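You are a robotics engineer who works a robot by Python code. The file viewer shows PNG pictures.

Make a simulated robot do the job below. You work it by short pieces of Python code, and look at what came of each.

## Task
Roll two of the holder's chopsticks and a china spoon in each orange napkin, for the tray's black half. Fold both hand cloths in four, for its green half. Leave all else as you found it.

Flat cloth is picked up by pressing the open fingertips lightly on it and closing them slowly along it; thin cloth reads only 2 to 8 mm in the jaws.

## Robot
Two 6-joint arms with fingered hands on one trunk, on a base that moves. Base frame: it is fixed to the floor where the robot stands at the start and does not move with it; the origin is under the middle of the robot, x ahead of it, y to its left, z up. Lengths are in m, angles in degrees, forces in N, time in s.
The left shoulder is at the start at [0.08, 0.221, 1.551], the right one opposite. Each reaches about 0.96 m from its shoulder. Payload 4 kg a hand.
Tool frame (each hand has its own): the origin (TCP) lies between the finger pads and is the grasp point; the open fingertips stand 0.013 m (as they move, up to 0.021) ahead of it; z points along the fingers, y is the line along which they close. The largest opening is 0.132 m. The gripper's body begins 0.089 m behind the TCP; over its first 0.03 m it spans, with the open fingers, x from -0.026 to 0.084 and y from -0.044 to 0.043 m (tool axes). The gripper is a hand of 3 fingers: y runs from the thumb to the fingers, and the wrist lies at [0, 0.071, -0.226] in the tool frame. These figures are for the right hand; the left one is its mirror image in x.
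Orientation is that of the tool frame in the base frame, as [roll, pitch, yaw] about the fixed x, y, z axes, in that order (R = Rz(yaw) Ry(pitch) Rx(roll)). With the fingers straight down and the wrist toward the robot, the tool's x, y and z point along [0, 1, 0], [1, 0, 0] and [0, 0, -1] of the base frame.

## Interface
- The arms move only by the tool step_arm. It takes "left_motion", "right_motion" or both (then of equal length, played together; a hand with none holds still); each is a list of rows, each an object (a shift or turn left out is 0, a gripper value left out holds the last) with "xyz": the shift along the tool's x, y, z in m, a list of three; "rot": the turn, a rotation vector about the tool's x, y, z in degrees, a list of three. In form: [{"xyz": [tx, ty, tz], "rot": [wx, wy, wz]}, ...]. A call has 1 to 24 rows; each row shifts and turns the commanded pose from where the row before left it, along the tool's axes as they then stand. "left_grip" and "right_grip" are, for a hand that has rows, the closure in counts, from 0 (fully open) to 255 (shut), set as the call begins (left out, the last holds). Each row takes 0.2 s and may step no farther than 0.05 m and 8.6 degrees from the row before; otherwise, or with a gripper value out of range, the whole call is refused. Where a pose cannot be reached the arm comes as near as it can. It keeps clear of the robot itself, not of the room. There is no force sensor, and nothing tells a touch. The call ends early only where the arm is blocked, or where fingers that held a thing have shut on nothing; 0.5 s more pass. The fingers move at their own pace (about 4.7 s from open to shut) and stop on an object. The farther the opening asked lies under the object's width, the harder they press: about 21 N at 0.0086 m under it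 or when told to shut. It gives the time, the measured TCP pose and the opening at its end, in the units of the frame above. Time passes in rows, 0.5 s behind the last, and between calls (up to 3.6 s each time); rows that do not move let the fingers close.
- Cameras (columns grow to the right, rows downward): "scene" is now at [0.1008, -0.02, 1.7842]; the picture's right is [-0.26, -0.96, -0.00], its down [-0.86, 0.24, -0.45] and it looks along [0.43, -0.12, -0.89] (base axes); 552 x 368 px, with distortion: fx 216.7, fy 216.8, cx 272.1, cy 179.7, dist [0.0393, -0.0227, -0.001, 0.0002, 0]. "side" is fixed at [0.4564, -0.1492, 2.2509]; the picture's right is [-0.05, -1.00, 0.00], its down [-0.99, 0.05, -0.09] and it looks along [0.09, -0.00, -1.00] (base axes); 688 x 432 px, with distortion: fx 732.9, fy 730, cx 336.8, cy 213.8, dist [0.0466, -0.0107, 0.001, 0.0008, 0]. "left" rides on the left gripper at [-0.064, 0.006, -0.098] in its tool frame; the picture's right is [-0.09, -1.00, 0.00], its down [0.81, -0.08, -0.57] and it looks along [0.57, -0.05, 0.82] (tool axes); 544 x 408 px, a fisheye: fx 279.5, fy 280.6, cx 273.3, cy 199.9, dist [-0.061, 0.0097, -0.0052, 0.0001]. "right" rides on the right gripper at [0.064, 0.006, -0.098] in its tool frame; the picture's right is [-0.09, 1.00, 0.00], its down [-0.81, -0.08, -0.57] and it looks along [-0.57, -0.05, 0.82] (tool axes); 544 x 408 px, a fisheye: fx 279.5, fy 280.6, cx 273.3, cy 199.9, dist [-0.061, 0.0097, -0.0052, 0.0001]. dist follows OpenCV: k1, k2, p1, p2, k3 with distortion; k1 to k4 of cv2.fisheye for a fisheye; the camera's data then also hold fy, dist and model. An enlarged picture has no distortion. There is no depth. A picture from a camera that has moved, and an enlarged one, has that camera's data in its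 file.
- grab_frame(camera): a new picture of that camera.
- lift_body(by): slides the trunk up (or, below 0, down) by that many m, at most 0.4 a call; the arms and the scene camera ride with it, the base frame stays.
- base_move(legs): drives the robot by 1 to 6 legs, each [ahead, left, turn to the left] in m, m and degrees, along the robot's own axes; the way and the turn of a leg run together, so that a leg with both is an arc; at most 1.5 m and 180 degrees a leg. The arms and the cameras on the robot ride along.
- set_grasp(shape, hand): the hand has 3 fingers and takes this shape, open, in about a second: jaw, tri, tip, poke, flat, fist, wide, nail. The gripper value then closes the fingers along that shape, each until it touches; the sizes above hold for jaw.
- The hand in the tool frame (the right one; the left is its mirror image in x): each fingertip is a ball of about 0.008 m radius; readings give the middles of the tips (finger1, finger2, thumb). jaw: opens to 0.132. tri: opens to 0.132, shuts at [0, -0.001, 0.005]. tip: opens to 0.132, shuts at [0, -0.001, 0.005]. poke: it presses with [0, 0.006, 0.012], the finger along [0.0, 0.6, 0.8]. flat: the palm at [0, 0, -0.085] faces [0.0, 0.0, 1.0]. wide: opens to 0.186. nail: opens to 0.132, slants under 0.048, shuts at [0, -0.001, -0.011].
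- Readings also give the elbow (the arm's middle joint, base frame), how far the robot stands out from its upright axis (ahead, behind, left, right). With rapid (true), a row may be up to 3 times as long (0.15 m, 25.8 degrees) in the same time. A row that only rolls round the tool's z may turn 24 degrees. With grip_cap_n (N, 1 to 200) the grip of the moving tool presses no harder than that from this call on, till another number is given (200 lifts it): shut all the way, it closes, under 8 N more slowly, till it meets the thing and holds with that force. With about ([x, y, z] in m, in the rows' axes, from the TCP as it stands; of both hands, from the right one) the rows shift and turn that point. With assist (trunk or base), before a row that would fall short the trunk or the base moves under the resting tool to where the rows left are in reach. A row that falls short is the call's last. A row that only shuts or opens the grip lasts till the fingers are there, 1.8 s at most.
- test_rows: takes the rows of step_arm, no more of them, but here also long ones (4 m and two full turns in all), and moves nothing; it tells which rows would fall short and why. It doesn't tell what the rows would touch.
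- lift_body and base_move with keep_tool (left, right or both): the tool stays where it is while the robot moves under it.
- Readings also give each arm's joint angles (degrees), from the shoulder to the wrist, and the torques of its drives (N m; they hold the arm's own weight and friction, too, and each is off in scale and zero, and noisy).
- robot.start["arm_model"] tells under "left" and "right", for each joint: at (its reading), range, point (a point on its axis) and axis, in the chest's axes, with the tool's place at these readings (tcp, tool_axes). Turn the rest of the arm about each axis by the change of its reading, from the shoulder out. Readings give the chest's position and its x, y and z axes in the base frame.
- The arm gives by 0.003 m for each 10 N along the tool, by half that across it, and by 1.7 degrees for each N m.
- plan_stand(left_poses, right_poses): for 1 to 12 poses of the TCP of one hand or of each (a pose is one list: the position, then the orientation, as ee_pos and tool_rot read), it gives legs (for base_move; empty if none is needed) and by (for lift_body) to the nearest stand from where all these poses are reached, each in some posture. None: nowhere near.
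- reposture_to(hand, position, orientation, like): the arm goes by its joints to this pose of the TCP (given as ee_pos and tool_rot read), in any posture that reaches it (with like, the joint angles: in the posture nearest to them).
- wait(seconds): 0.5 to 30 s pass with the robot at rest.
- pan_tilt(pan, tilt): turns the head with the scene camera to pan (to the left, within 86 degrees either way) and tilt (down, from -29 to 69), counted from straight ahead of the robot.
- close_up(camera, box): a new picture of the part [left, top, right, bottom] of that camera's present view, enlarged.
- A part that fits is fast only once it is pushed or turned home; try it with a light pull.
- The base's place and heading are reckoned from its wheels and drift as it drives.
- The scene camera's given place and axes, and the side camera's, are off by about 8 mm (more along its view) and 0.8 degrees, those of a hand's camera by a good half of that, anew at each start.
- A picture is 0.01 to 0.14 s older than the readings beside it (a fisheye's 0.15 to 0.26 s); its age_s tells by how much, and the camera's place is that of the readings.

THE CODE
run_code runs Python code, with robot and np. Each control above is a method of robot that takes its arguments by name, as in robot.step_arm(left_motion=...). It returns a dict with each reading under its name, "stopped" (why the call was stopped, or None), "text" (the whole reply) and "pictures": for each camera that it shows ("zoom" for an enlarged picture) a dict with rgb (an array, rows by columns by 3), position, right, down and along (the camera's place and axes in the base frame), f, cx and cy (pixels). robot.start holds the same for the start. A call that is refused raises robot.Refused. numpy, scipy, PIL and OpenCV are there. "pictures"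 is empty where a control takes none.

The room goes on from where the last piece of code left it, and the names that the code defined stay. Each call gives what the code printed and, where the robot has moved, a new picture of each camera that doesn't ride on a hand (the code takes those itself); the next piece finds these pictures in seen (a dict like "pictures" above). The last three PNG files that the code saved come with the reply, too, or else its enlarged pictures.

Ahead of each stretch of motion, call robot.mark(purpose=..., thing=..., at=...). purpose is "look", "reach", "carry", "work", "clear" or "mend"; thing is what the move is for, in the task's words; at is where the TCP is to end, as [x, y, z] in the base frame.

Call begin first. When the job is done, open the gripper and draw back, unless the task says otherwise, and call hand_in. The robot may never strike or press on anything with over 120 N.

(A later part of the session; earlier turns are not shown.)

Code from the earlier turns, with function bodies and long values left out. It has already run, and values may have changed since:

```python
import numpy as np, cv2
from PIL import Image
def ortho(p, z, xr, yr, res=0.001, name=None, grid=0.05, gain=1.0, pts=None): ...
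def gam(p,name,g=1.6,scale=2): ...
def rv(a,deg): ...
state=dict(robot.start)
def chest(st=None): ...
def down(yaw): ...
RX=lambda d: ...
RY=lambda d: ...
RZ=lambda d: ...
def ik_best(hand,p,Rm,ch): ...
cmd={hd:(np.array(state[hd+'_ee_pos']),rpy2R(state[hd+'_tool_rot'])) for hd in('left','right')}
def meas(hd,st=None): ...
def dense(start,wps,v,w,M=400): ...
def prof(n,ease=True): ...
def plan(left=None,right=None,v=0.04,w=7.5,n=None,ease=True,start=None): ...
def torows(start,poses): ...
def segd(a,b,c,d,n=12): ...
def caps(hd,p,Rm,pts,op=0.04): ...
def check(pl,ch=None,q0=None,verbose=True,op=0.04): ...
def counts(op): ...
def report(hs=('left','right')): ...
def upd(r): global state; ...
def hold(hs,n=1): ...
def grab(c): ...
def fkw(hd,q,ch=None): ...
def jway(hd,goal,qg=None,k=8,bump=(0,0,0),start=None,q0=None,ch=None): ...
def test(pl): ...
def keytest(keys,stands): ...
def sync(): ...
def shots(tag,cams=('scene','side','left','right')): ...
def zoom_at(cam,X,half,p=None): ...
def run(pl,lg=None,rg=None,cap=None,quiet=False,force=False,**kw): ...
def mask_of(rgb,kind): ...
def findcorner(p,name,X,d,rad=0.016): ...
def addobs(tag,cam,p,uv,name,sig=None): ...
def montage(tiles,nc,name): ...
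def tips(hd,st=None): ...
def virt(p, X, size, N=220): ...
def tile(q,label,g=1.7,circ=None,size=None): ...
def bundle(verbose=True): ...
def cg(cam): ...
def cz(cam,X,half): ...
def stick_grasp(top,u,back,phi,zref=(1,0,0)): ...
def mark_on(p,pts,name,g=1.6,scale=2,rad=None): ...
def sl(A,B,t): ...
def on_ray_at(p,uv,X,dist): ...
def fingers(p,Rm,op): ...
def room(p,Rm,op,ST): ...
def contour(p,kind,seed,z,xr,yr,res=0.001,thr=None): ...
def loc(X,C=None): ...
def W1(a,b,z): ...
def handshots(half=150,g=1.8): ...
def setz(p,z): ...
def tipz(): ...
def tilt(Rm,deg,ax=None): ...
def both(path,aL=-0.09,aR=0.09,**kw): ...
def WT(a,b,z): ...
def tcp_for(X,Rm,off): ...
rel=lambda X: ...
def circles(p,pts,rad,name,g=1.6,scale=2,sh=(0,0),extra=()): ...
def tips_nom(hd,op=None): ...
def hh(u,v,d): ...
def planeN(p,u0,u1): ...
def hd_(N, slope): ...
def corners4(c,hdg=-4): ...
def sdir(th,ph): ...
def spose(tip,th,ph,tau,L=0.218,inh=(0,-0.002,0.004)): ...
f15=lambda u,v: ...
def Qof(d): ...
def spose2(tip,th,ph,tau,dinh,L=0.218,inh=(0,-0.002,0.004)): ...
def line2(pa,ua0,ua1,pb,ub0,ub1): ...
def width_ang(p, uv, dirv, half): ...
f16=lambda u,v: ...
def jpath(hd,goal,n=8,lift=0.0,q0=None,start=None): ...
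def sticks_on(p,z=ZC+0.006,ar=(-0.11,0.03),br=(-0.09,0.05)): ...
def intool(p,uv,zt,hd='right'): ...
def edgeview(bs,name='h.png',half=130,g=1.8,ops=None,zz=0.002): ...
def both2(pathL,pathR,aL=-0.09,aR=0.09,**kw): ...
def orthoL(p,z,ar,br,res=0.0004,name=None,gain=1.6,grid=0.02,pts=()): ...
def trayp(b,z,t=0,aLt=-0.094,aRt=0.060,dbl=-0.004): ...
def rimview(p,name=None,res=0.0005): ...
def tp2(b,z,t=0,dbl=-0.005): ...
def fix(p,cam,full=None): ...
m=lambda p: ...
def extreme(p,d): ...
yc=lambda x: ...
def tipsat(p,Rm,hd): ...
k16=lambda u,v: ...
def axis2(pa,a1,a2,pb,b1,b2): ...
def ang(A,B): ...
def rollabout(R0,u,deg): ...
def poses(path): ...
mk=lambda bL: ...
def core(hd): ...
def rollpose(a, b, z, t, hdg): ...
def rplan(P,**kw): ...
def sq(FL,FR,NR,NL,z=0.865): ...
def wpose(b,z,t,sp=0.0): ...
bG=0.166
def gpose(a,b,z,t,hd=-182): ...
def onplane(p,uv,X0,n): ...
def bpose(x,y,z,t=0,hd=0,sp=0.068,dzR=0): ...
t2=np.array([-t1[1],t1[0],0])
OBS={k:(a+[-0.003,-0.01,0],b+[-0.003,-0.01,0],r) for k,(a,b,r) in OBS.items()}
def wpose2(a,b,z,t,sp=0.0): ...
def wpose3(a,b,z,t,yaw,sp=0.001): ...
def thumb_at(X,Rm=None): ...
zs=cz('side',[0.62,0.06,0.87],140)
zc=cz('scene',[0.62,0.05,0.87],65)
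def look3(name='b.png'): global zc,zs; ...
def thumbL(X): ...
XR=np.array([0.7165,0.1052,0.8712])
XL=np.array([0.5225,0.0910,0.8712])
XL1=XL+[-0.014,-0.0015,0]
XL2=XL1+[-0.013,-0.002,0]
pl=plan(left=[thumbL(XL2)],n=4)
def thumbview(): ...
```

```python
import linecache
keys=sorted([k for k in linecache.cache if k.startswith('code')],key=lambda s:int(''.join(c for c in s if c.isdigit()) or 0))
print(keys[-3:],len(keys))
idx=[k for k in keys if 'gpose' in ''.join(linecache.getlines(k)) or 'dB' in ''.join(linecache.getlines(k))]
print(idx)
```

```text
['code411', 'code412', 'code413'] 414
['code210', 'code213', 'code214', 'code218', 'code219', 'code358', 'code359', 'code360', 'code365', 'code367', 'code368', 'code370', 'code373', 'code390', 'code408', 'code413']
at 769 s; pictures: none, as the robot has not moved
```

```python
pL,QL=cmd['left']; pR,QR=cmd['right']
g2=np.array([0.613,0.038,0]); R2=down(-174.5)
hov=(np.array([0.635,0.0,0.975]),down(-148))
wl=[(pL+[0,0,0.025],QL),([0.52,0.17,0.985],down(122)),([0.61,0.30,1.10],down(142))]
wr=[(pR+[0,0.001,0.025],QR),([0.675,0.045,0.95],down(-130)),hov]
pl=plan(left=wl,right=wr); qq=check(pl,op=0.055)
cp,cR=chest(); dB=np.array([0.0155,0.298,0])
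q=qq
for s in np.linspace(0,1,6):
    q=check({'left':[(pl['left'][-1][0]+dB*s,pl['left'][-1][1])],'right':[hov]},ch=(cp+dB*s,cR),q0=q,op=0.05)
ch2=(cp+dB,cR)
bT=0.164
PG=[(setz(g2,0.90),R2),(setz(g2,0.877),R2),(setz(g2,0.985),R2),gpose(0.13,bT+0.07,1.012,18,-179),gpose(0.15,bT+0.01,1.003,30,-180.5),gpose(0.15,bT,0.982,38,-180.5),gpose(0.035,bT,0.915,40,-180.5)]
plg=plan(right=PG,start={'right':hov}); plg['left']=[(pl['left'][-1][0]+dB,pl['left'][-1][1])]*len(plg['right'])
check(plg,ch=ch2,q0=q,op=0.01)
print(OBS)
```

```text
left 11 rows; ik err 0.0000 0.0 qmin [ -23.    0.  108.   20. -105.  138.] qmax [  8.  21. 122.  28. -86. 151.] end [   8.   21.  116.   28. -105.  151.] dq 5.0
   near: {}
right 11 rows; ik err 0.0000 0.0 qmin [-21.  17.  49.  12. -78. 134.] qmax [-15.  40.  99.  22. -68. 163.] end [-15.  17.  99.  12. -78. 163.] dq 9.0
   near: {}
   arm-arm 0.032 ('wrist', 'fore', 0)
left 1 rows; ik err 0.0000 0.0 qmin [   8.   21.  116.   28. -105.  151.] qmax [   8.   21.  116.   28. -105.  151.] end [   8.   21.  116.   28. -105.  151.] dq 0
   near: {}
right 1 rows; ik err 0.0000 0.0 qmin [-15.  17.  99.  12. -78. 163.] qmax [-15.  17.  99.  12. -78. 163.] end [-15.  17.  99.  12. -78. 163.] dq 0
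   near: {}
   arm-arm 0.217 ('thumb', 'palm', 0)
left 1 rows; ik err 0.0000 0.0 qmin [   8.   21.  116.   28. -105.  151.] qmax [   8.   21.  116.   28. -105.  151.] end [   8.   21.  116.   28. -105.  151.] dq 0
   near: {}
right 1 rows; ik err 0.0000 0.0 qmin [ -8.  15. 102.  16. -80. 157.] qmax [ -8.  15. 102.  16. -80. 157.] end [ -8.  15. 102.  16. -80. 157.] dq 0
   near: {}
   arm-arm 0.277 ('thumb', 'palm', 0)
left 1 rows; ik err 0.0000 0.0 qmin [   8.   21.  116.   28. -105.  151.] qmax [   8.   21.  116.   28. -105.  151.] end [   8.   21.  116.   28. -105.  151.] dq 0
   near: {}
right 1 rows; ik err 0.0000 0.0 qmin [  0.  14. 103.  21. -82. 151.] qmax [  0.  14. 103.  21. -82. 151.] end [  0.  14. 103.  21. -82. 151.] dq 0
   near: {}
   arm-arm 0.322 ('upper', 'upper', 0)
left 1 rows; ik err 0.0000 0.0 qmin [   8.   21.  116.   28. -105.  151.] qmax [   8.   21.  116.   28. -105.  151.] end [   8.   21.  116.   28. -105.  151.] dq 0
   near: {}
right 1 rows; ik err 0.0000 0.0 qmin [  8.  14. 103.  25. -85. 144.] qmax [  8.  14. 103.  25. -85. 144.] end [  8.  14. 103.  25. -85. 144.] dq 0
   near: {}
   arm-arm 0.322 ('upper', 'upper', 0)
left 1 rows; ik err 0.0000 0.0 qmin [   8.   21.  116.   28. -105.  151.] qmax [   8.   21.  116.   28. -105.  151.] end [   8.   21.  116.   28. -105.  151.] dq 0
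   near: {}
right 1 rows; ik err 0.0000 0.0 qmin [ 15.  16. 101.  29. -87. 138.] qmax [ 15.  16. 101.  29. -87. 138.] end [ 15.  16. 101.  29. -87. 138.] dq 0
   near: {}
   arm-arm 0.322 ('upper', 'upper', 0)
left 1 rows; ik err 0.0000 0.0 qmin [   8.   21.  116.   28. -105.  151.] qmax [   8.   21.  116.   28. -105.  151.] end [   8.   21.  116.   28. -105.  151.] dq 0
   near: {'cl': (0.055, 'fing', 0)}
right 1 rows; ik err 0.0000 0.0 qmin [ 22.  18.  97.  32. -90. 132.] qmax [ 22.  18.  97.  32. -90. 132.] end [ 22.  18.  97.  32. -90. 132.] dq 0
   near: {}
   arm-arm 0.322 ('upper', 'upper', 0)
right 23 rows; ik err 0.0000 0.0 qmin [ 15.   7.  40.  14. -88.  90.] qmax [ 52.  44. 110.  82. -44. 161.] end [ 52.  27.  56.  82. -52.  90.] dq 16.0
   near: {}
left 23 rows; ik err 0.0000 0.0 qmin [   8.   21.  116.   28. -105.  151.] qmax [   8.   21.  116.   28. -105.  151.] end [   8.   21.  116.   28. -105.  151.] dq 0.0
   near: {'cl': (0.052, 'fing', 22)}
   arm-arm 0.322 ('upper', 'upper', 22)
{'holder': (array([0.561 , 0.5085, 0.88  ]), array([0.561 , 0.5085, 0.93  ]), 0.075), 'cl': (array([0.58934905, 0.53279368, 0.98044581]), array([0.6172808 , 0.60943182, 1.03145345]), 0.015), 'c7': (array([0.5695535 , 0.48300785, 0.94202649]), array([0.58499202, 0.39756718, 1.02486093]), 0.004), 'c5': (array([0.5690032 , 0.47353998, 0.93852921]), array([0.57126633, 0.38657507, 1.02118501]), 0.004), 'c6': (array([0.56954873, 0.47826348, 0.92745956]), array([0.57994216, 0.38467434, 1.00184402]), 0.004), 'c2': (array([0.55900447, 0.46219965, 0.94000166]), array([0.56308331, 0.37297227, 1.02013802]), 0.004)}
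at 769 s; pictures: none, as the robot has not moved
```

```python
wl=[(pL+[0,0,0.025],QL),([0.495,0.16,0.985],down(117)),([0.52,0.28,1.115],down(125))]
hov=(np.array([0.64,-0.02,0.975]),down(-148))
wr=[(pR+[0,0.001,0.025],QR),([0.68,0.04,0.95],down(-130)),hov]
pl=plan(left=wl,right=wr); qq=check(pl,op=0.055)
cp,cR=chest(); dB=np.array([0.013,0.255,0])
q=qq
for s in np.linspace(0,1,6):
    q=check({'left':[(pl['left'][-1][0]+dB*s,pl['left'][-1][1])],'right':[hov]},ch=(cp+dB*s,cR),q0=q,op=0.05,verbose=s>0.5)
plg=plan(right=PG,start={'right':hov}); check(plg,ch=(cp+dB,cR),q0=q,op=0.01)
robot.mark(purpose='reach',thing='blue hand cloth, middle for the second fold',at=setz(g2,0.88).round(3).tolist())
run(pl,lg=counts(0.04),rg=counts(0.055))
zs=cz('side',[0.62,0.04,0.87],110); zc=cz('scene',[0.62,0.04,0.87],55)
Image.fromarray(np.hstack([ortho(p,0.868,(0.46,0.78),(-0.08,0.16),res=0.0004,gain=1.5,grid=0.02) for p in(zc,zs,cg('right'))])).save('a.png')
```

```text
left 10 rows; ik err 0.0108 2.7 qmin [ -23.   -1.  108.   20. -115.  138.] qmax [  8.  14. 131.  40. -86. 146.] end [   8.   14.  131.   40. -115.  146.] dq 6.0
   near: {}
right 10 rows; ik err 0.0000 0.0 qmin [-21.  17.  49.  14. -78. 134.] qmax [-12.  40.  99.  23. -69. 161.] end [-12.  17.  99.  14. -78. 161.] dq 9.0
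   near: {}
   arm-arm 0.032 ('wrist', 'fore', 0)
left 1 rows; ik err 0.0108 2.7 qmin [   8.   14.  131.   40. -115.  146.] qmax [   8.   14.  131.   40. -115.  146.] end [   8.   14.  131.   40. -115.  146.] dq 0
   near: {}
right 1 rows; ik err 0.0000 0.0 qmin [  7.  15. 101.  25. -84. 145.] qmax [  7.  15. 101.  25. -84. 145.] end [  7.  15. 101.  25. -84. 145.] dq 0
   near: {}
   arm-arm 0.322 ('upper', 'upper', 0)
left 1 rows; ik err 0.0108 2.7 qmin [   8.   14.  131.   40. -115.  146.] qmax [   8.   14.  131.   40. -115.  146.] end [   8.   14.  131.   40. -115.  146.] dq 0
   near: {}
right 1 rows; ik err 0.0000 0.0 qmin [ 13.  16. 100.  28. -86. 140.] qmax [ 13.  16. 100.  28. -86. 140.] end [ 13.  16. 100.  28. -86. 140.] dq 0
   near: {}
   arm-arm 0.322 ('upper', 'upper', 0)
left 1 rows; ik err 0.0108 2.7 qmin [   8.   14.  131.   40. -115.  146.] qmax [   8.   14.  131.   40. -115.  146.] end [   8.   14.  131.   40. -115.  146.] dq 0
   near: {}
right 1 rows; ik err 0.0000 0.0 qmin [ 19.  18.  97.  31. -88. 134.] qmax [ 19.  18.  97.  31. -88. 134.] end [ 19.  18.  97.  31. -88. 134.] dq 0
   near: {}
   arm-arm 0.322 ('upper', 'upper', 0)
right 23 rows; ik err 0.0000 0.0 qmin [  9.   6.  53.  11. -86.  95.] qmax [ 49.  38. 111.  79. -42. 166.] end [ 49.  21.  66.  79. -49.  95.] dq 15.0
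   near: {}
Traceback (most recent call last):
  File "code416", line 12, in <module>
    run(pl,lg=counts(0.04),rg=counts(0.055))
    ~~~^^^^^^^^^^^^^^^^^^^^^^^^^^^^^^^^^^^^^
  File "code17", line 9, in run
    if 'every row is in reach' not in t and not force: raise RuntimeError('not run: '+t[:700])
                                                       ^^^^^^^^^^^^^^^^^^^^^^^^^^^^^^^^^^^^^^^
RuntimeError: not run: left hand would fall short: row 9, 10 (row 9: joint 5 at its end (1 is at the shoulder); short by 0.008 m and 0.0 degrees; the last pose is in reach with the trunk moved by 0.05 m; with assist the robot looks for a place from which the rows are in reach)
left fingertips at the last pose, as now bent (base frame): [[0.512, 0.31, 1.109], [0.493, 0.296, 1.109], [0.536, 0.256, 1.11]]
right fingertips at the last pose, as now bent (base frame): [[0.623, -0.045, 0.97], [0.61, -0.025, 0.97], [0.665, -0.005, 0.971]]
at 769 s; pictures: scene, side
```

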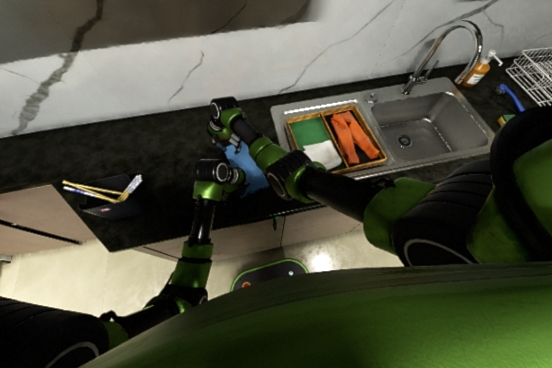

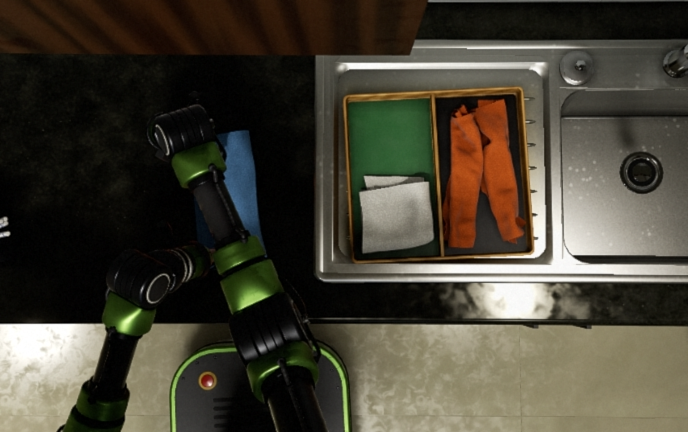

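```python
wl=[(pL+[0,0,0.025],QL),([0.52,0.17,0.985],down(120)),([0.60,0.27,1.10],down(138))]
pl=plan(left=wl,right=wr); qq=check(pl,op=0.055)
q=qq
for s in np.linspace(0,1,6):
    q=check({'left':[(pl['left'][-1][0]+dB*s,pl['left'][-1][1])]},ch=(cp+dB*s,cR),q0=q,op=0.05,verbose=s>0.3)
run(pl,lg=counts(0.04),rg=counts(0.055))
zs=cz('side',[0.62,0.04,0.87],110); zc=cz('scene',[0.62,0.04,0.87],55)
Image.fromarray(np.hstack([ortho(p,0.868,(0.46,0.78),(-0.08,0.16),res=0.0004,gain=1.5,grid=0.02) for p in(zc,zs,cg('right'))])).save('a.png')
```

```text
left 10 rows; ik err 0.0000 0.0 qmin [ -23.    0.  108.   20. -106.  138.] qmax [  4.  20. 121.  29. -86. 151.] end [   4.   20.  118.   28. -106.  151.] dq 6.0
   near: {}
right 10 rows; ik err 0.0000 0.0 qmin [-21.  17.  49.  14. -78. 134.] qmax [-12.  40.  99.  23. -69. 161.] end [-12.  17.  99.  14. -78. 161.] dq 9.0
   near: {}
   arm-arm 0.032 ('wrist', 'fore', 0)
left 1 rows; ik err 0.0000 0.0 qmin [   4.   20.  118.   28. -106.  151.] qmax [   4.   20.  118.   28. -106.  151.] end [   4.   20.  118.   28. -106.  151.] dq 0
   near: {}
left 1 rows; ik err 0.0000 0.0 qmin [   4.   20.  118.   28. -106.  151.] qmax [   4.   20.  118.   28. -106.  151.] end [   4.   20.  118.   28. -106.  151.] dq 0
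   near: {}
left 1 rows; ik err 0.0000 0.0 qmin [   4.   20.  118.   28. -106.  151.] qmax [   4.   20.  118.   28. -106.  151.] end [   4.   20.  118.   28. -106.  151.] dq 0
   near: {}
left 1 rows; ik err 0.0000 0.0 qmin [   4.   20.  118.   28. -106.  151.] qmax [   4.   20.  118.   28. -106.  151.] end [   4.   20.  118.   28. -106.  151.] dq 0
   near: {}
left at [0.5982 0.2703 1.0991] err mm [-1.8  0.3 -0.9] deg 0.37 open 0.0406 q [   5.   19.  120.   29. -106.  151.] tau [-0.51 12.81  7.75  0.12  0.61  0.15]
right at [ 0.6398 -0.0204  0.9754] err mm [-0.2 -0.4  0.4] deg 0.14 open 0.0549 q [-12.  16. 100.  13. -78. 161.] tau [-1.56 20.99 11.3   0.08  0.11  0.05]
t 771.7 chest [0.0496, 0.0728, 1.4332] stopped None
at 772 s; pictures: scene, side, a.png
```

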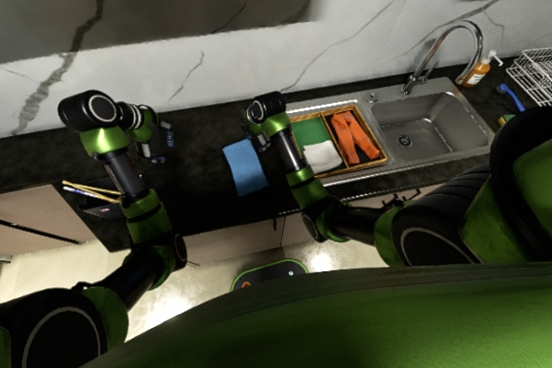

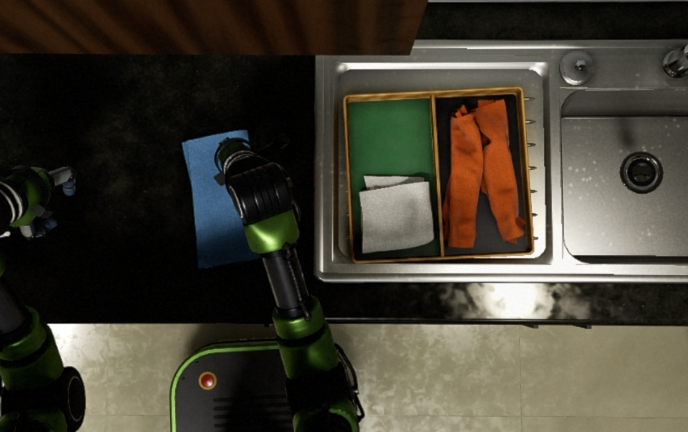

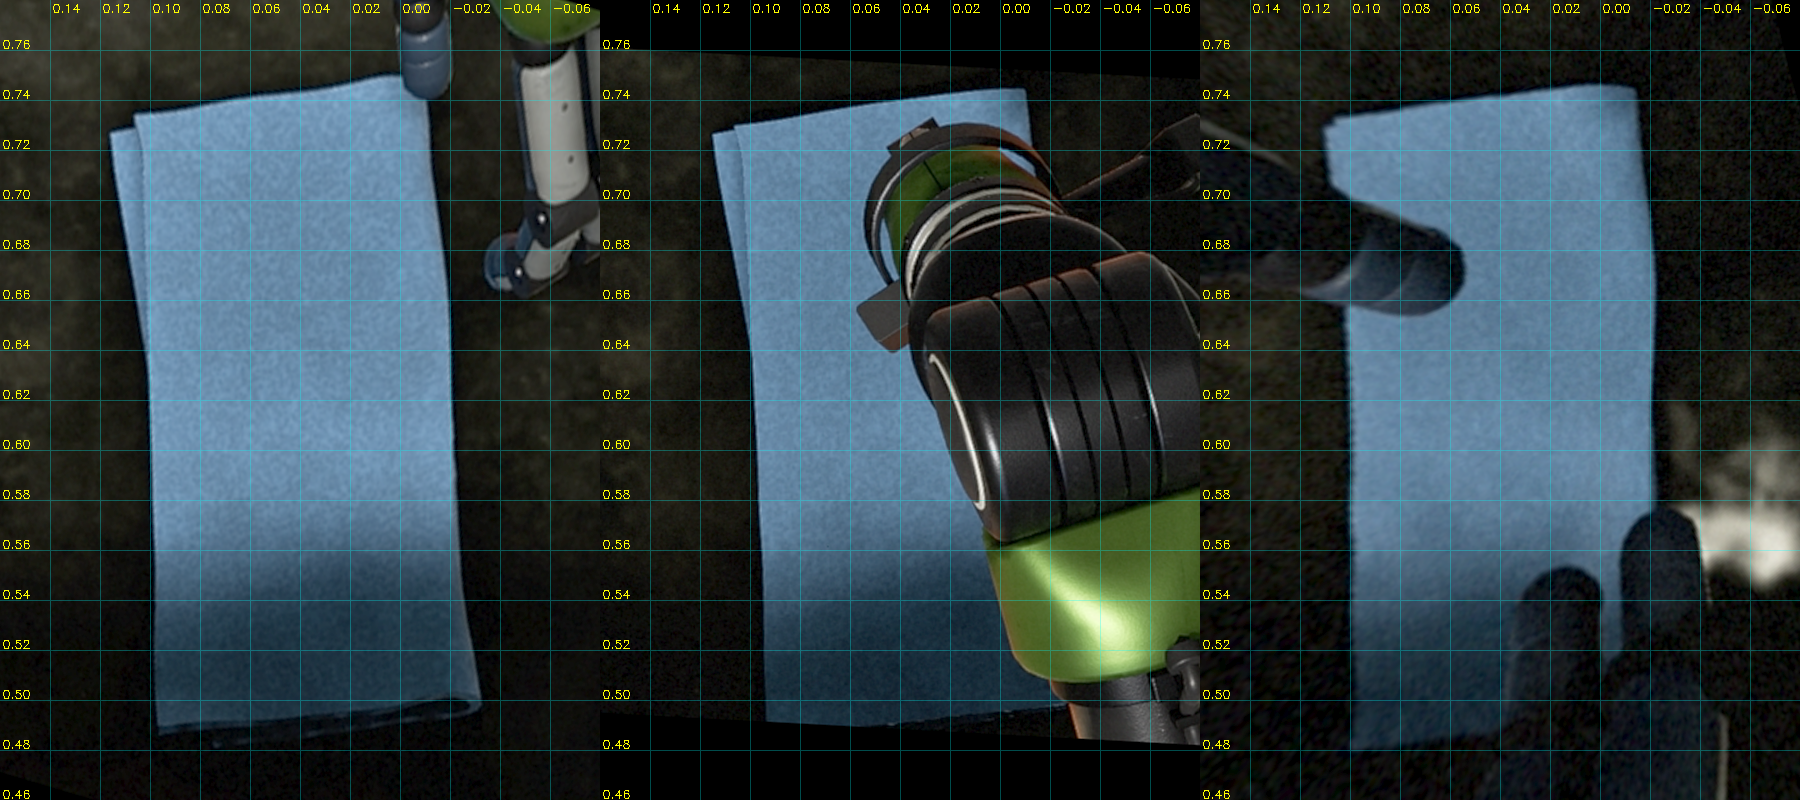

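```python
r=upd(robot.base_move(legs=[[0.009,0.255,0]],keep_tool='right')); print(r['stopped'], state['robot x, y, heading']); print(r['text'][:1500]); sync(); report()
pc=cz('scene',WT(0,0.08,0),80); psd=cz('side',WT(0,0.08,0),140)
Image.fromarray(np.hstack([rimview(pc),rimview(psd)])).save('a.png')
zs=cz('side',[0.62,0.04,0.87],130); zc=cz('scene',[0.62,0.04,0.87],55); pr=cg('right')
Image.fromarray(np.hstack([ortho(p,0.868,(0.46,0.78),(-0.08,0.16),res=0.0004,gain=1.5,grid=0.02) for p in(zc,zs,pr)])).save('b.png')
```

```text
None [0.061, 0.3255, -1.3]
time_s: 777.4
left_ee_pos: [0.6156, 0.5206, 1.0994]
left_tool_rot: [-179.7, -0.1, -132.2]
left_opening: 0.0406
left_shape: jaw
left_fingertips: [[-0.0121, 0.0271, 0.0058], [0.0118, 0.028, 0.0059], [0.0007, -0.0295, 0.0048]]
left_joint angles: [4.8, 19.4, 0.0, 119.7, 28.9, -106.1, 150.8]
left_joint torques: [-1.01, 12.24, 1.3, 7.67, 0.27, 0.61, 0.1]
left_elbow: [0.307, 0.555, 1.092]
right_ee_pos: [0.6411, -0.0246, 0.9751]
right_tool_rot: [-179.9, 0.1, -58.1]
right_opening: 0.0549
right_shape: jaw
right_fingertips: [[0.012, 0.0363, 0.0056], [-0.0124, 0.0351, 0.0051], [-0.0001, -0.0364, 0.004]]
right_joint angles: [19.2, 17.2, 0.0, 98.8, 30.8, -89.0, 134.6]
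right_joint torques: [-1.35, 21.49, -0.35, 10.64, 0.42, 0.13, -0.03]
right_elbow: [0.275, 0.052, 1.086]
trunk travel left (down, up): [-0.686, 0.154]
robot x, y, heading: [0.061, 0.3255, -1.3]
stands out: [0.65, 0.29, 0.31, 0.44]
chest position: [0.0654, 0.3249, 1.4332]
chest axes: [[0.9997, -0.0224, -0.0025], [0.0224, 0.9997, 0.0005], [0.0025, -0.0005, 1.0]]
head pan, tilt: [-15.3, 63.1]
left at [0.6156 0.5206 1.0994] err mm [0. 0. 0.] deg 0.00 open 0.0406 q [   5.   19.  120.   29. -106.  151.] tau [-1.01 12.24  7.67  0.27  0.61  0.1 ]
right at [ 0.6411 -0.0246  0.9751] err mm [0. 0. 0.] deg 0.00 open 0.0549 q [ 19.  17.  99.  31. -89. 135.] tau [-1.35 21.49 10.64  0.42  0.13 -0.03]
t 777.4 chest [0.0654, 0.3249, 1.4332] stopped None
at 777 s; pictures: scene, side, a.png, b.png
```

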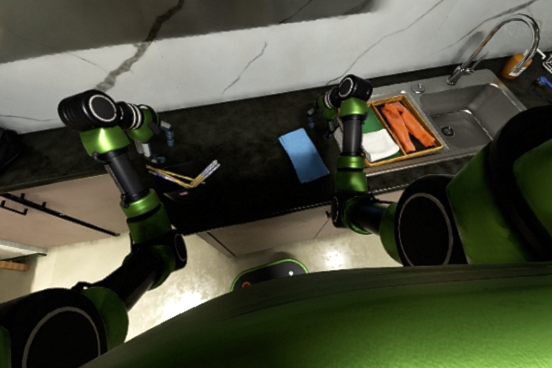

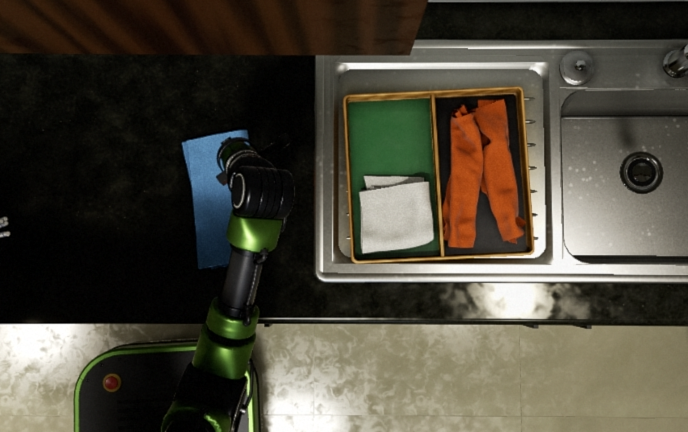

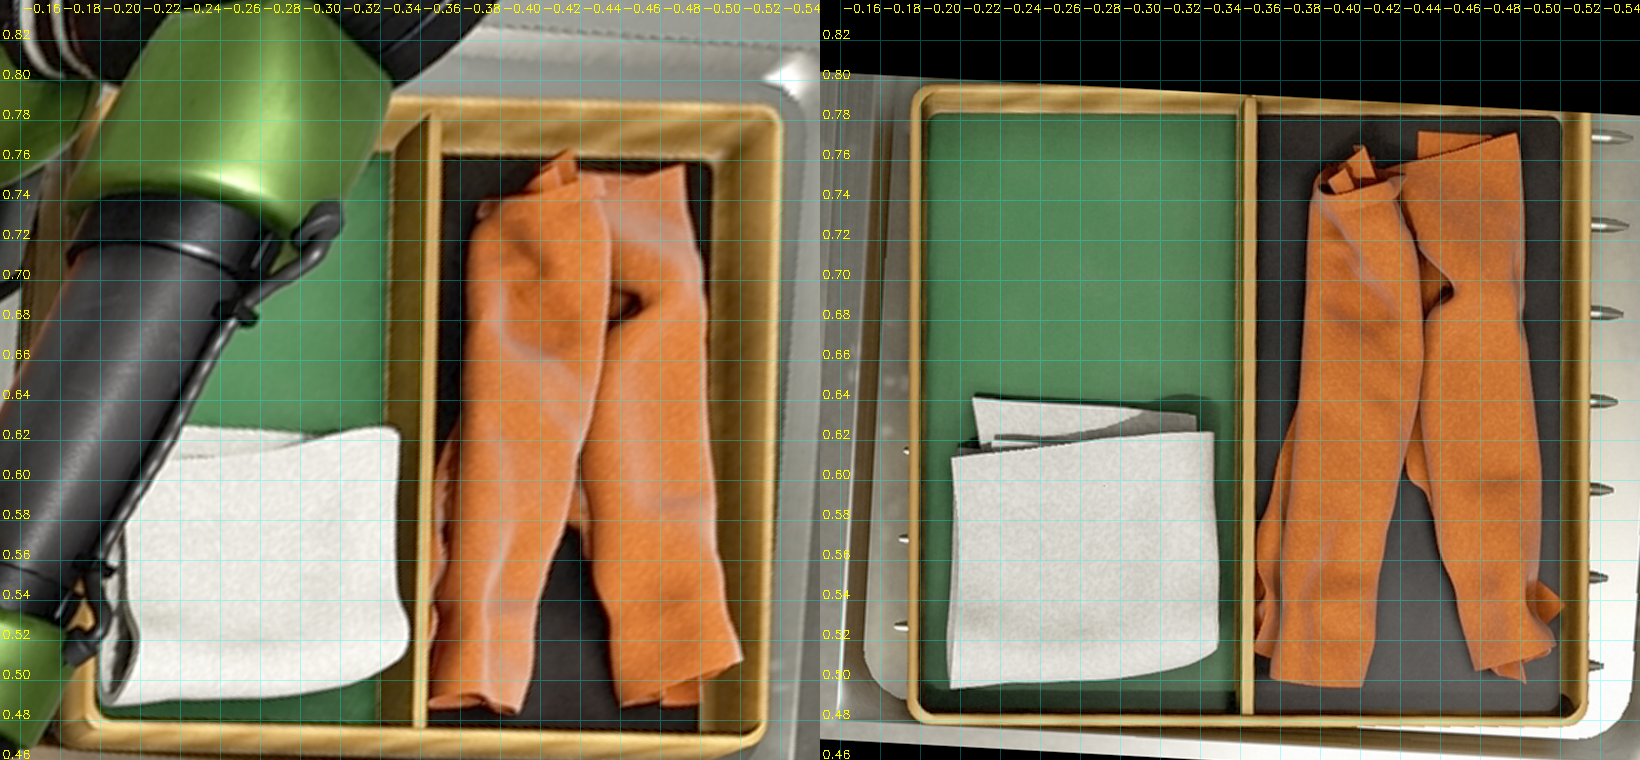

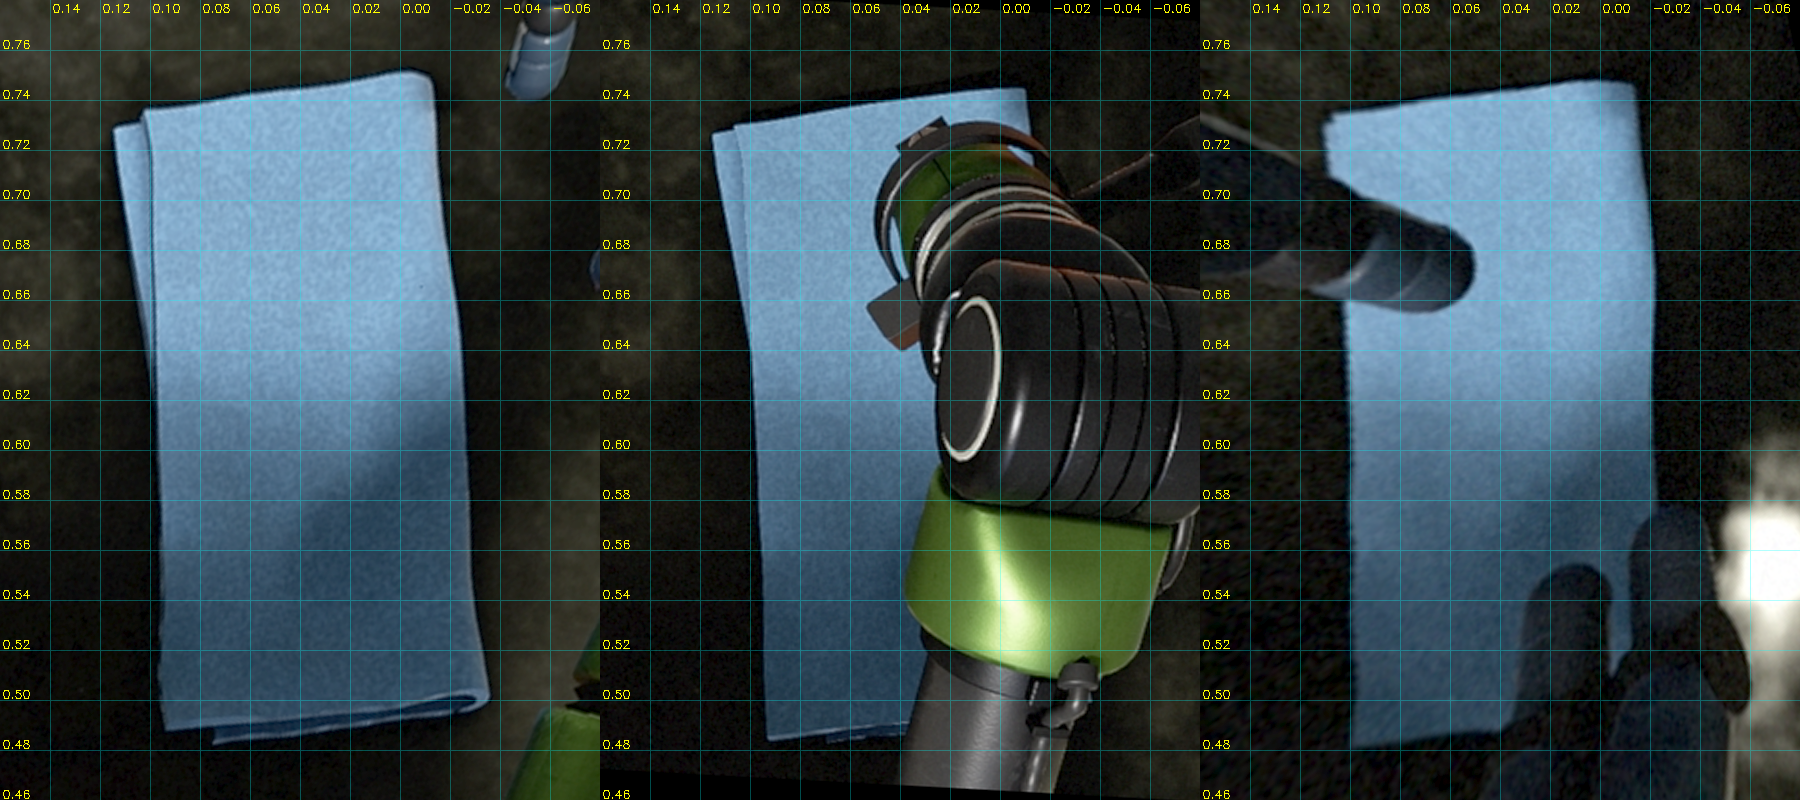

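```python
g2=np.array([0.616,0.043,0]); R2=down(-174.6); R2p=R2@rv([1,0,0],-1.0)
pl=plan(right=[(setz(g2+[0.003,-0.008,0],0.92),sl(cmd['right'][1],R2p,0.92)),(setz(g2,0.895),R2p),(setz(g2,0.8785),R2p)],v=0.025); check(pl,op=0.055); run(pl); print(tipz(),state['right_fingertips'])
gam(cz('right',meas('right')[0],200),'a.png',1.4,2)
zc=cz('scene',[0.62,0.04,0.87],55)
Image.fromarray(np.hstack([ortho(p,0.868,(0.46,0.78),(-0.08,0.16),res=0.0004,gain=1.5,grid=0.02,pts=tips('right')) for p in(zc,cg('right'))])).save('b.png')
```

```text
right 7 rows; ik err 0.0000 0.0 qmin [  8.   6.  97.  10. -87. 138.] qmax [ 18.  16. 102.  29. -65. 165.] end [  8.   6.  97.  10. -65. 164.] dq 9.0
   near: {}
right at [0.6164 0.0435 0.8803] err mm [0.4 0.5 1.8] deg 0.22 open 0.0549 q [  8.   6.  98.  10. -66. 164.] tau [-1.56 13.83  8.74  0.27 -0.09  0.06]
t 779.3 chest [0.0645, 0.3257, 1.4333] stopped None
[[1.0854, 1.0853, 1.0868], [0.8673, 0.8678, 0.8677]] [[0.012, 0.0363, 0.0056], [-0.0124, 0.0351, 0.0051], [-0.0001, -0.0364, 0.004]]
at 779 s; pictures: scene, side, a.png, b.png
```

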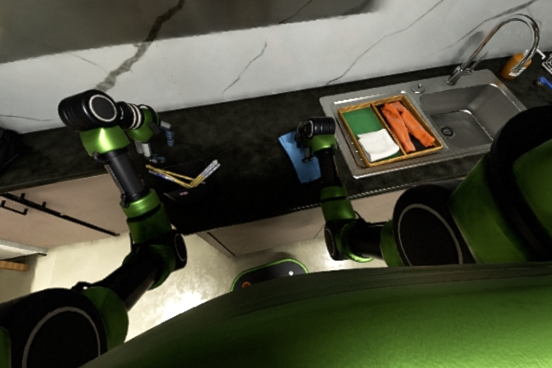

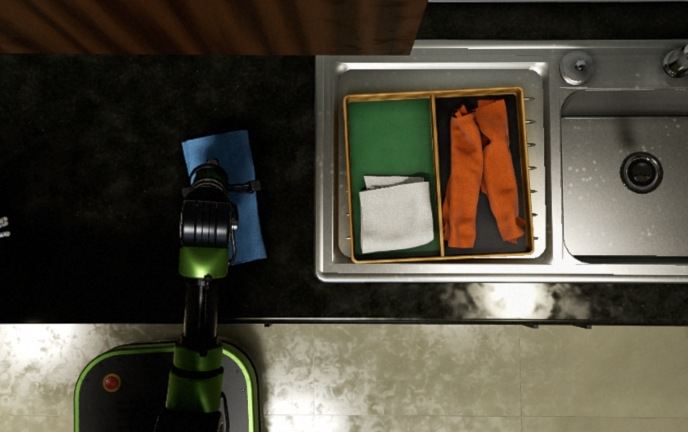

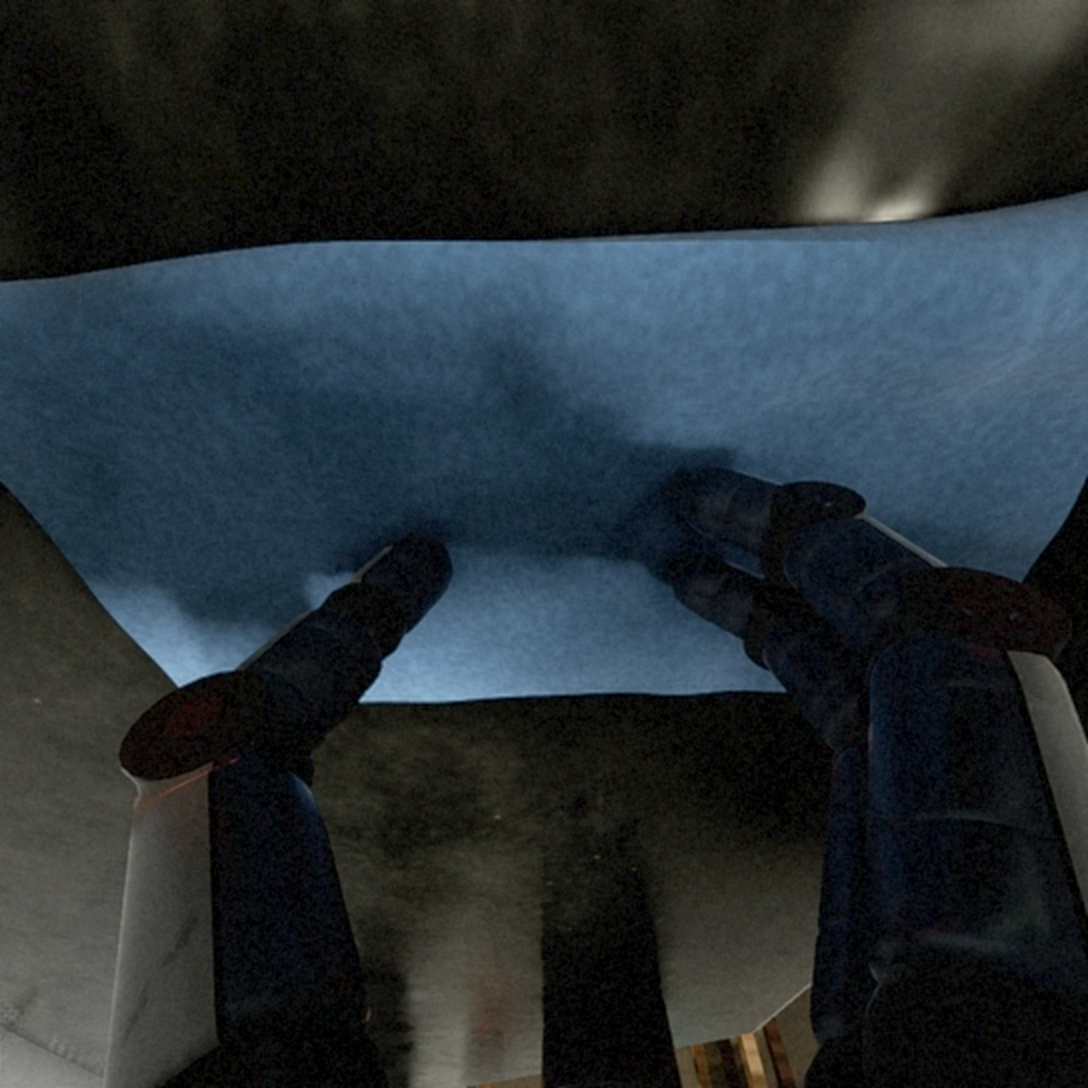

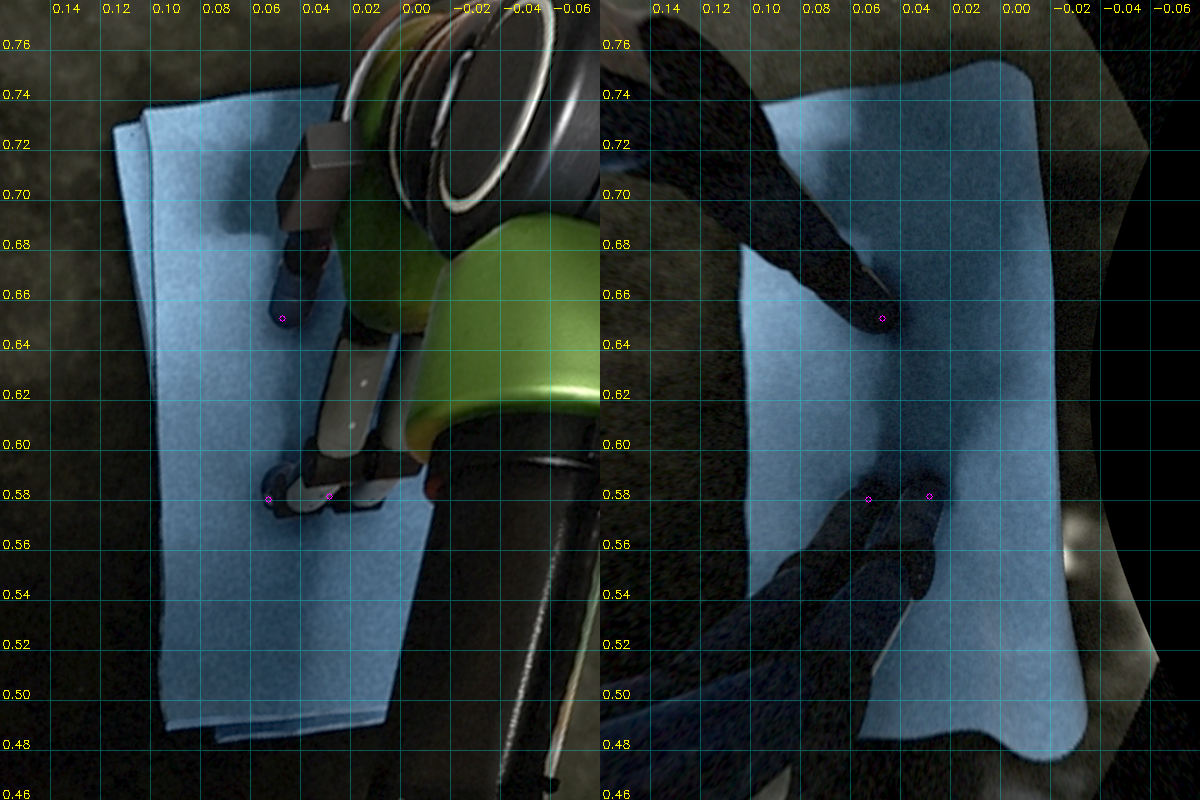

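```python
pl=plan(right=[(setz(g2,0.8774),R2p)],n=1); pl['right']+=[pl['right'][-1]]*10
run(pl,rg=255,cap=16); print(tipz(),state['right_fingertips'])
gam(cz('right',meas('right')[0],200),'a.png',1.4,2)
gam(cz('scene',[0.62,0.04,0.87],40),'b.png',1.4,2); gam(cz('side',[0.62,0.04,0.87],120),'c.png',1.4,2)
```

```text
right at [0.6165 0.0437 0.8805] err mm [0.5 0.7 3.1] deg 0.36 open 0.0025 q [  8.   6.  98.  10. -66. 164.] tau [-1.07 13.03  7.53 -0.05 -0.16 -0.03]
t 782.0 chest [0.0643, 0.326, 1.4332] stopped None
[[1.0851, 1.085, 1.0865], [0.8665, 0.8667, 0.8689]] [[0.0111, 0.0111, 0.0062], [-0.0122, 0.011, 0.006], [0.0004, -0.0114, 0.0034]]
at 782 s; pictures: scene, side, a.png, b.png, c.png
```

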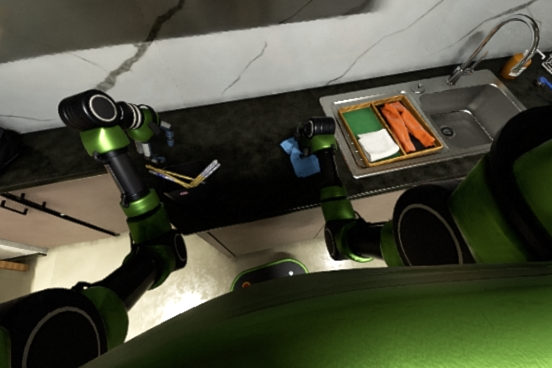

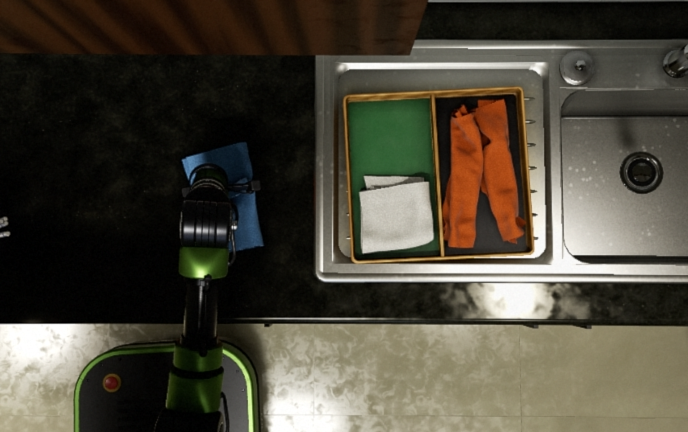

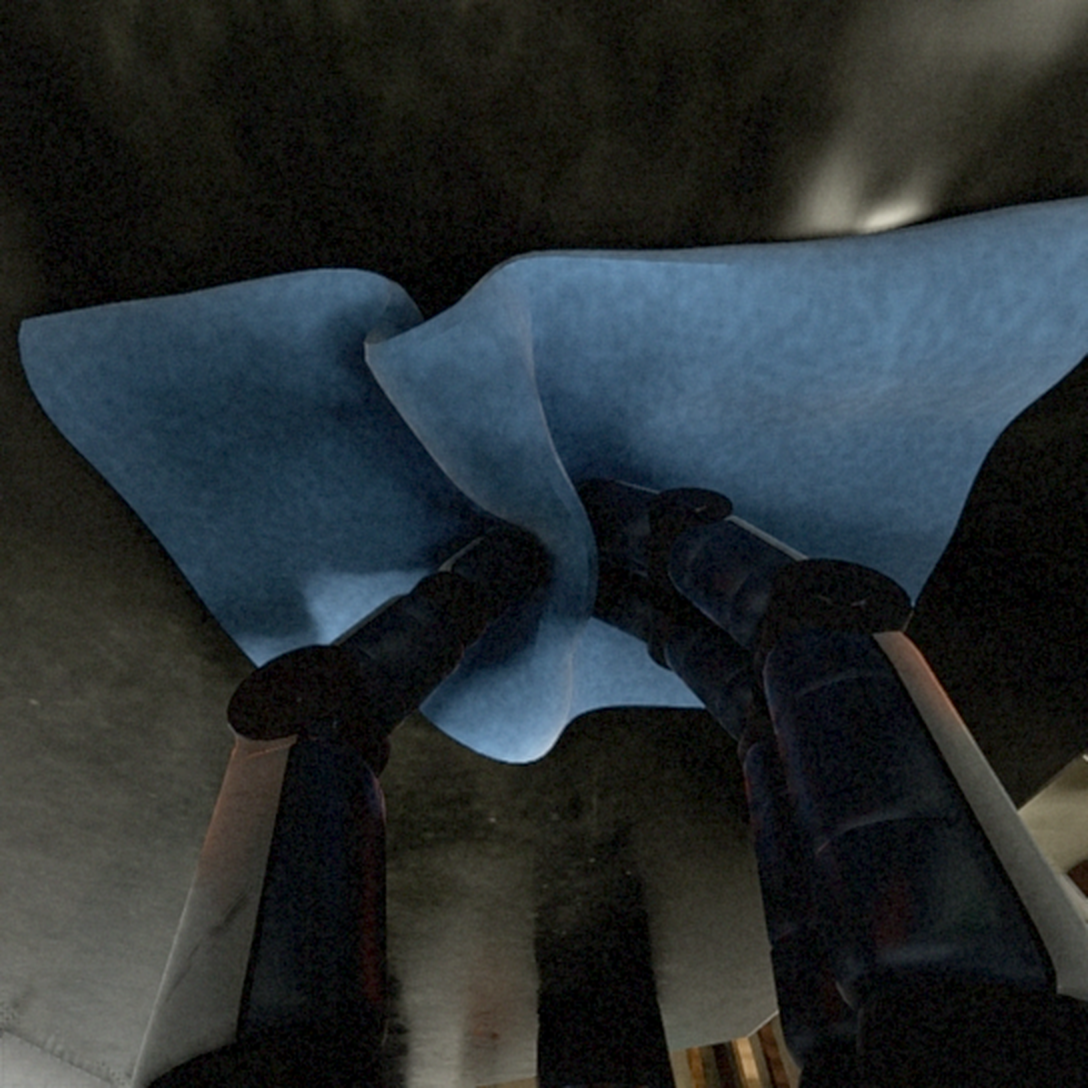

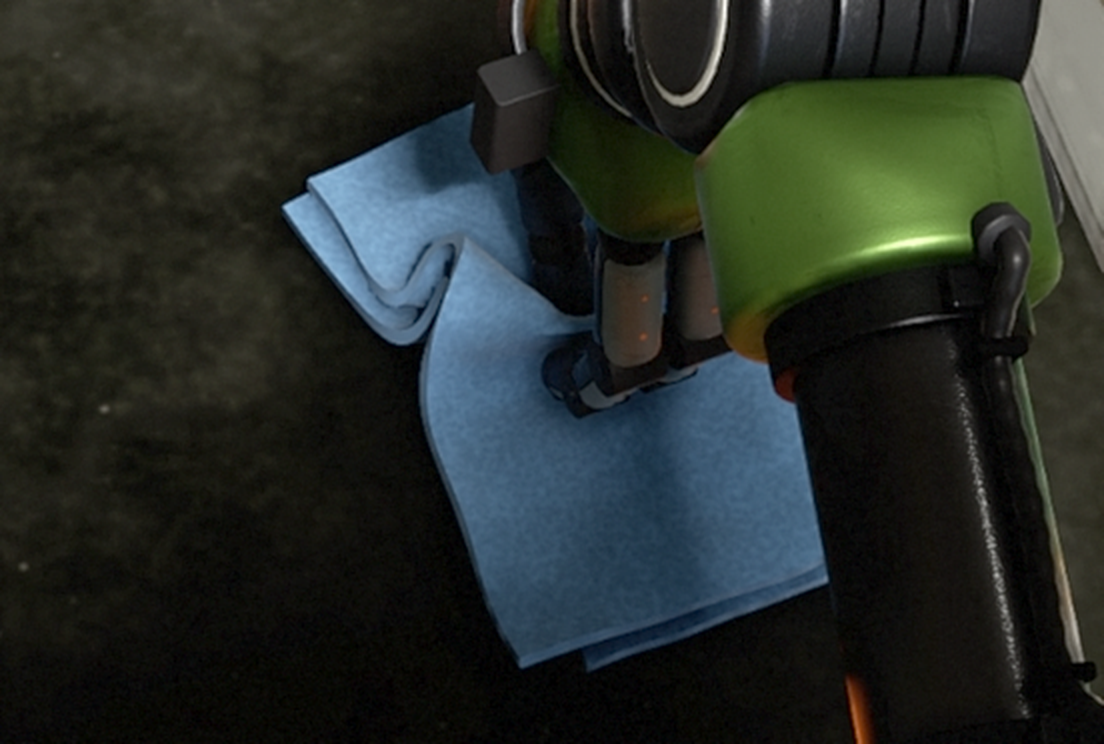

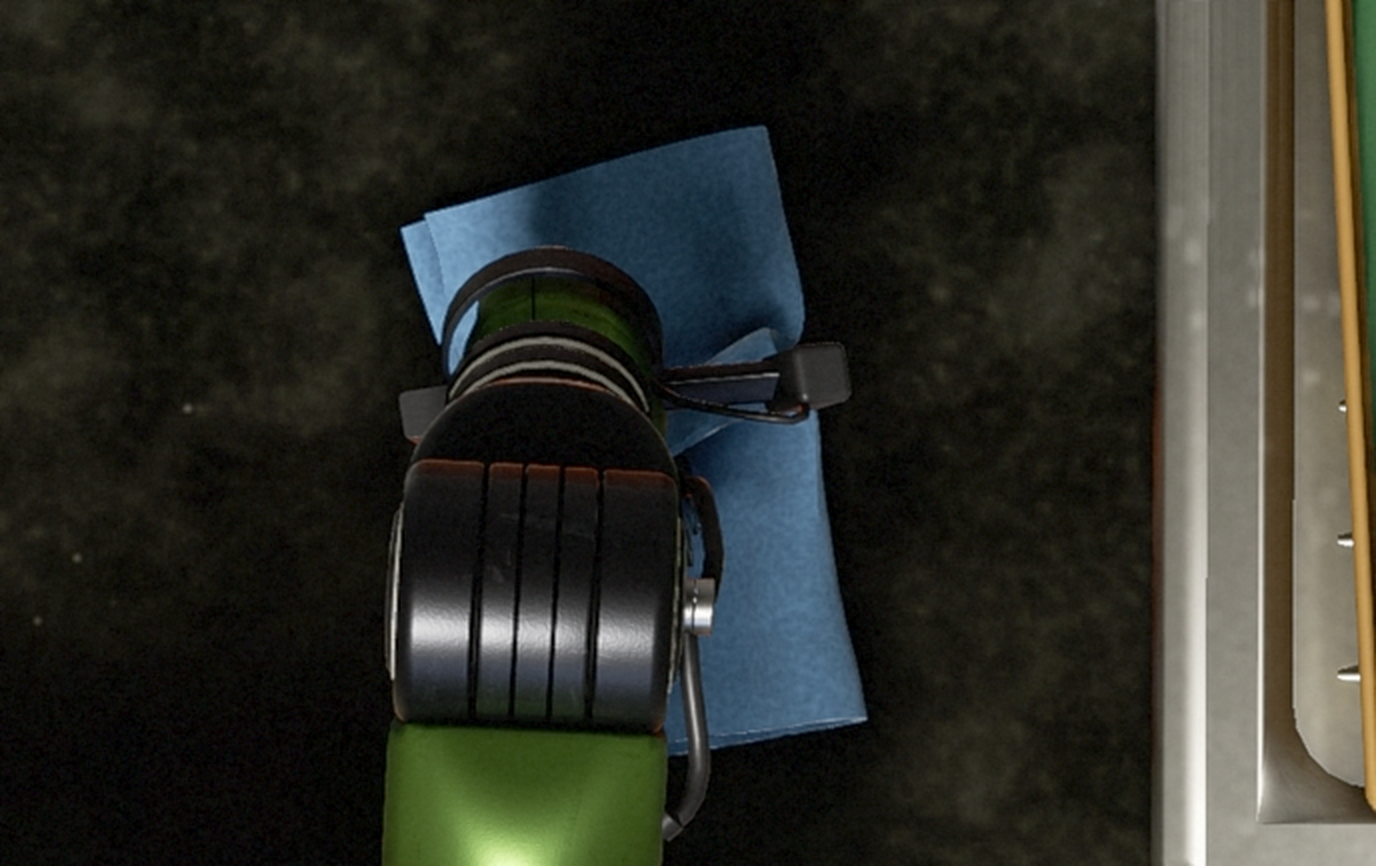

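```python
robot.mark(purpose='carry',thing="blue hand cloth, folded in four, to the tray's green half",at=WT(0.04,bG,0.05).round(3).tolist())
PG=[(setz(g2,0.93),R2),(setz(g2+[0.015,-0.02,0],0.985),R2),(setz(g2+[0.06,-0.10,0],1.015),rv(t2,-6)@down(-176))]
pl=plan(right=PG,v=0.018); check(pl,op=0.01); run(pl)
pr=cz('right',meas('right')[0],204); gam(pr,'a.png',1.4,2)
Xh=meas('right')[0]-[0,0,0.05]
zc=cz('scene',Xh,40); zs=cz('side',Xh,80); gam(zc,'b.png',1.4,2); gam(zs,'c.png',1.4,2)
```

```text
right 14 rows; ik err 0.0000 0.0 qmin [  8.   6.  98.  10. -81. 158.] qmax [ 19.  20. 107.  17. -66. 166.] end [ 19.  20. 100.  17. -77. 158.] dq 3.0
   near: {}
right at [ 0.6761 -0.0566  1.0145] err mm [ 0.1  0.4 -0.5] deg 0.49 open 0.0031 q [ 19.  19. 102.  17. -78. 158.] tau [-1.09 23.44 10.75  0.3   0.41  0.03]
t 785.3 chest [0.0658, 0.325, 1.4332] stopped None
at 786 s; pictures: scene, side, a.png, b.png, c.png
```

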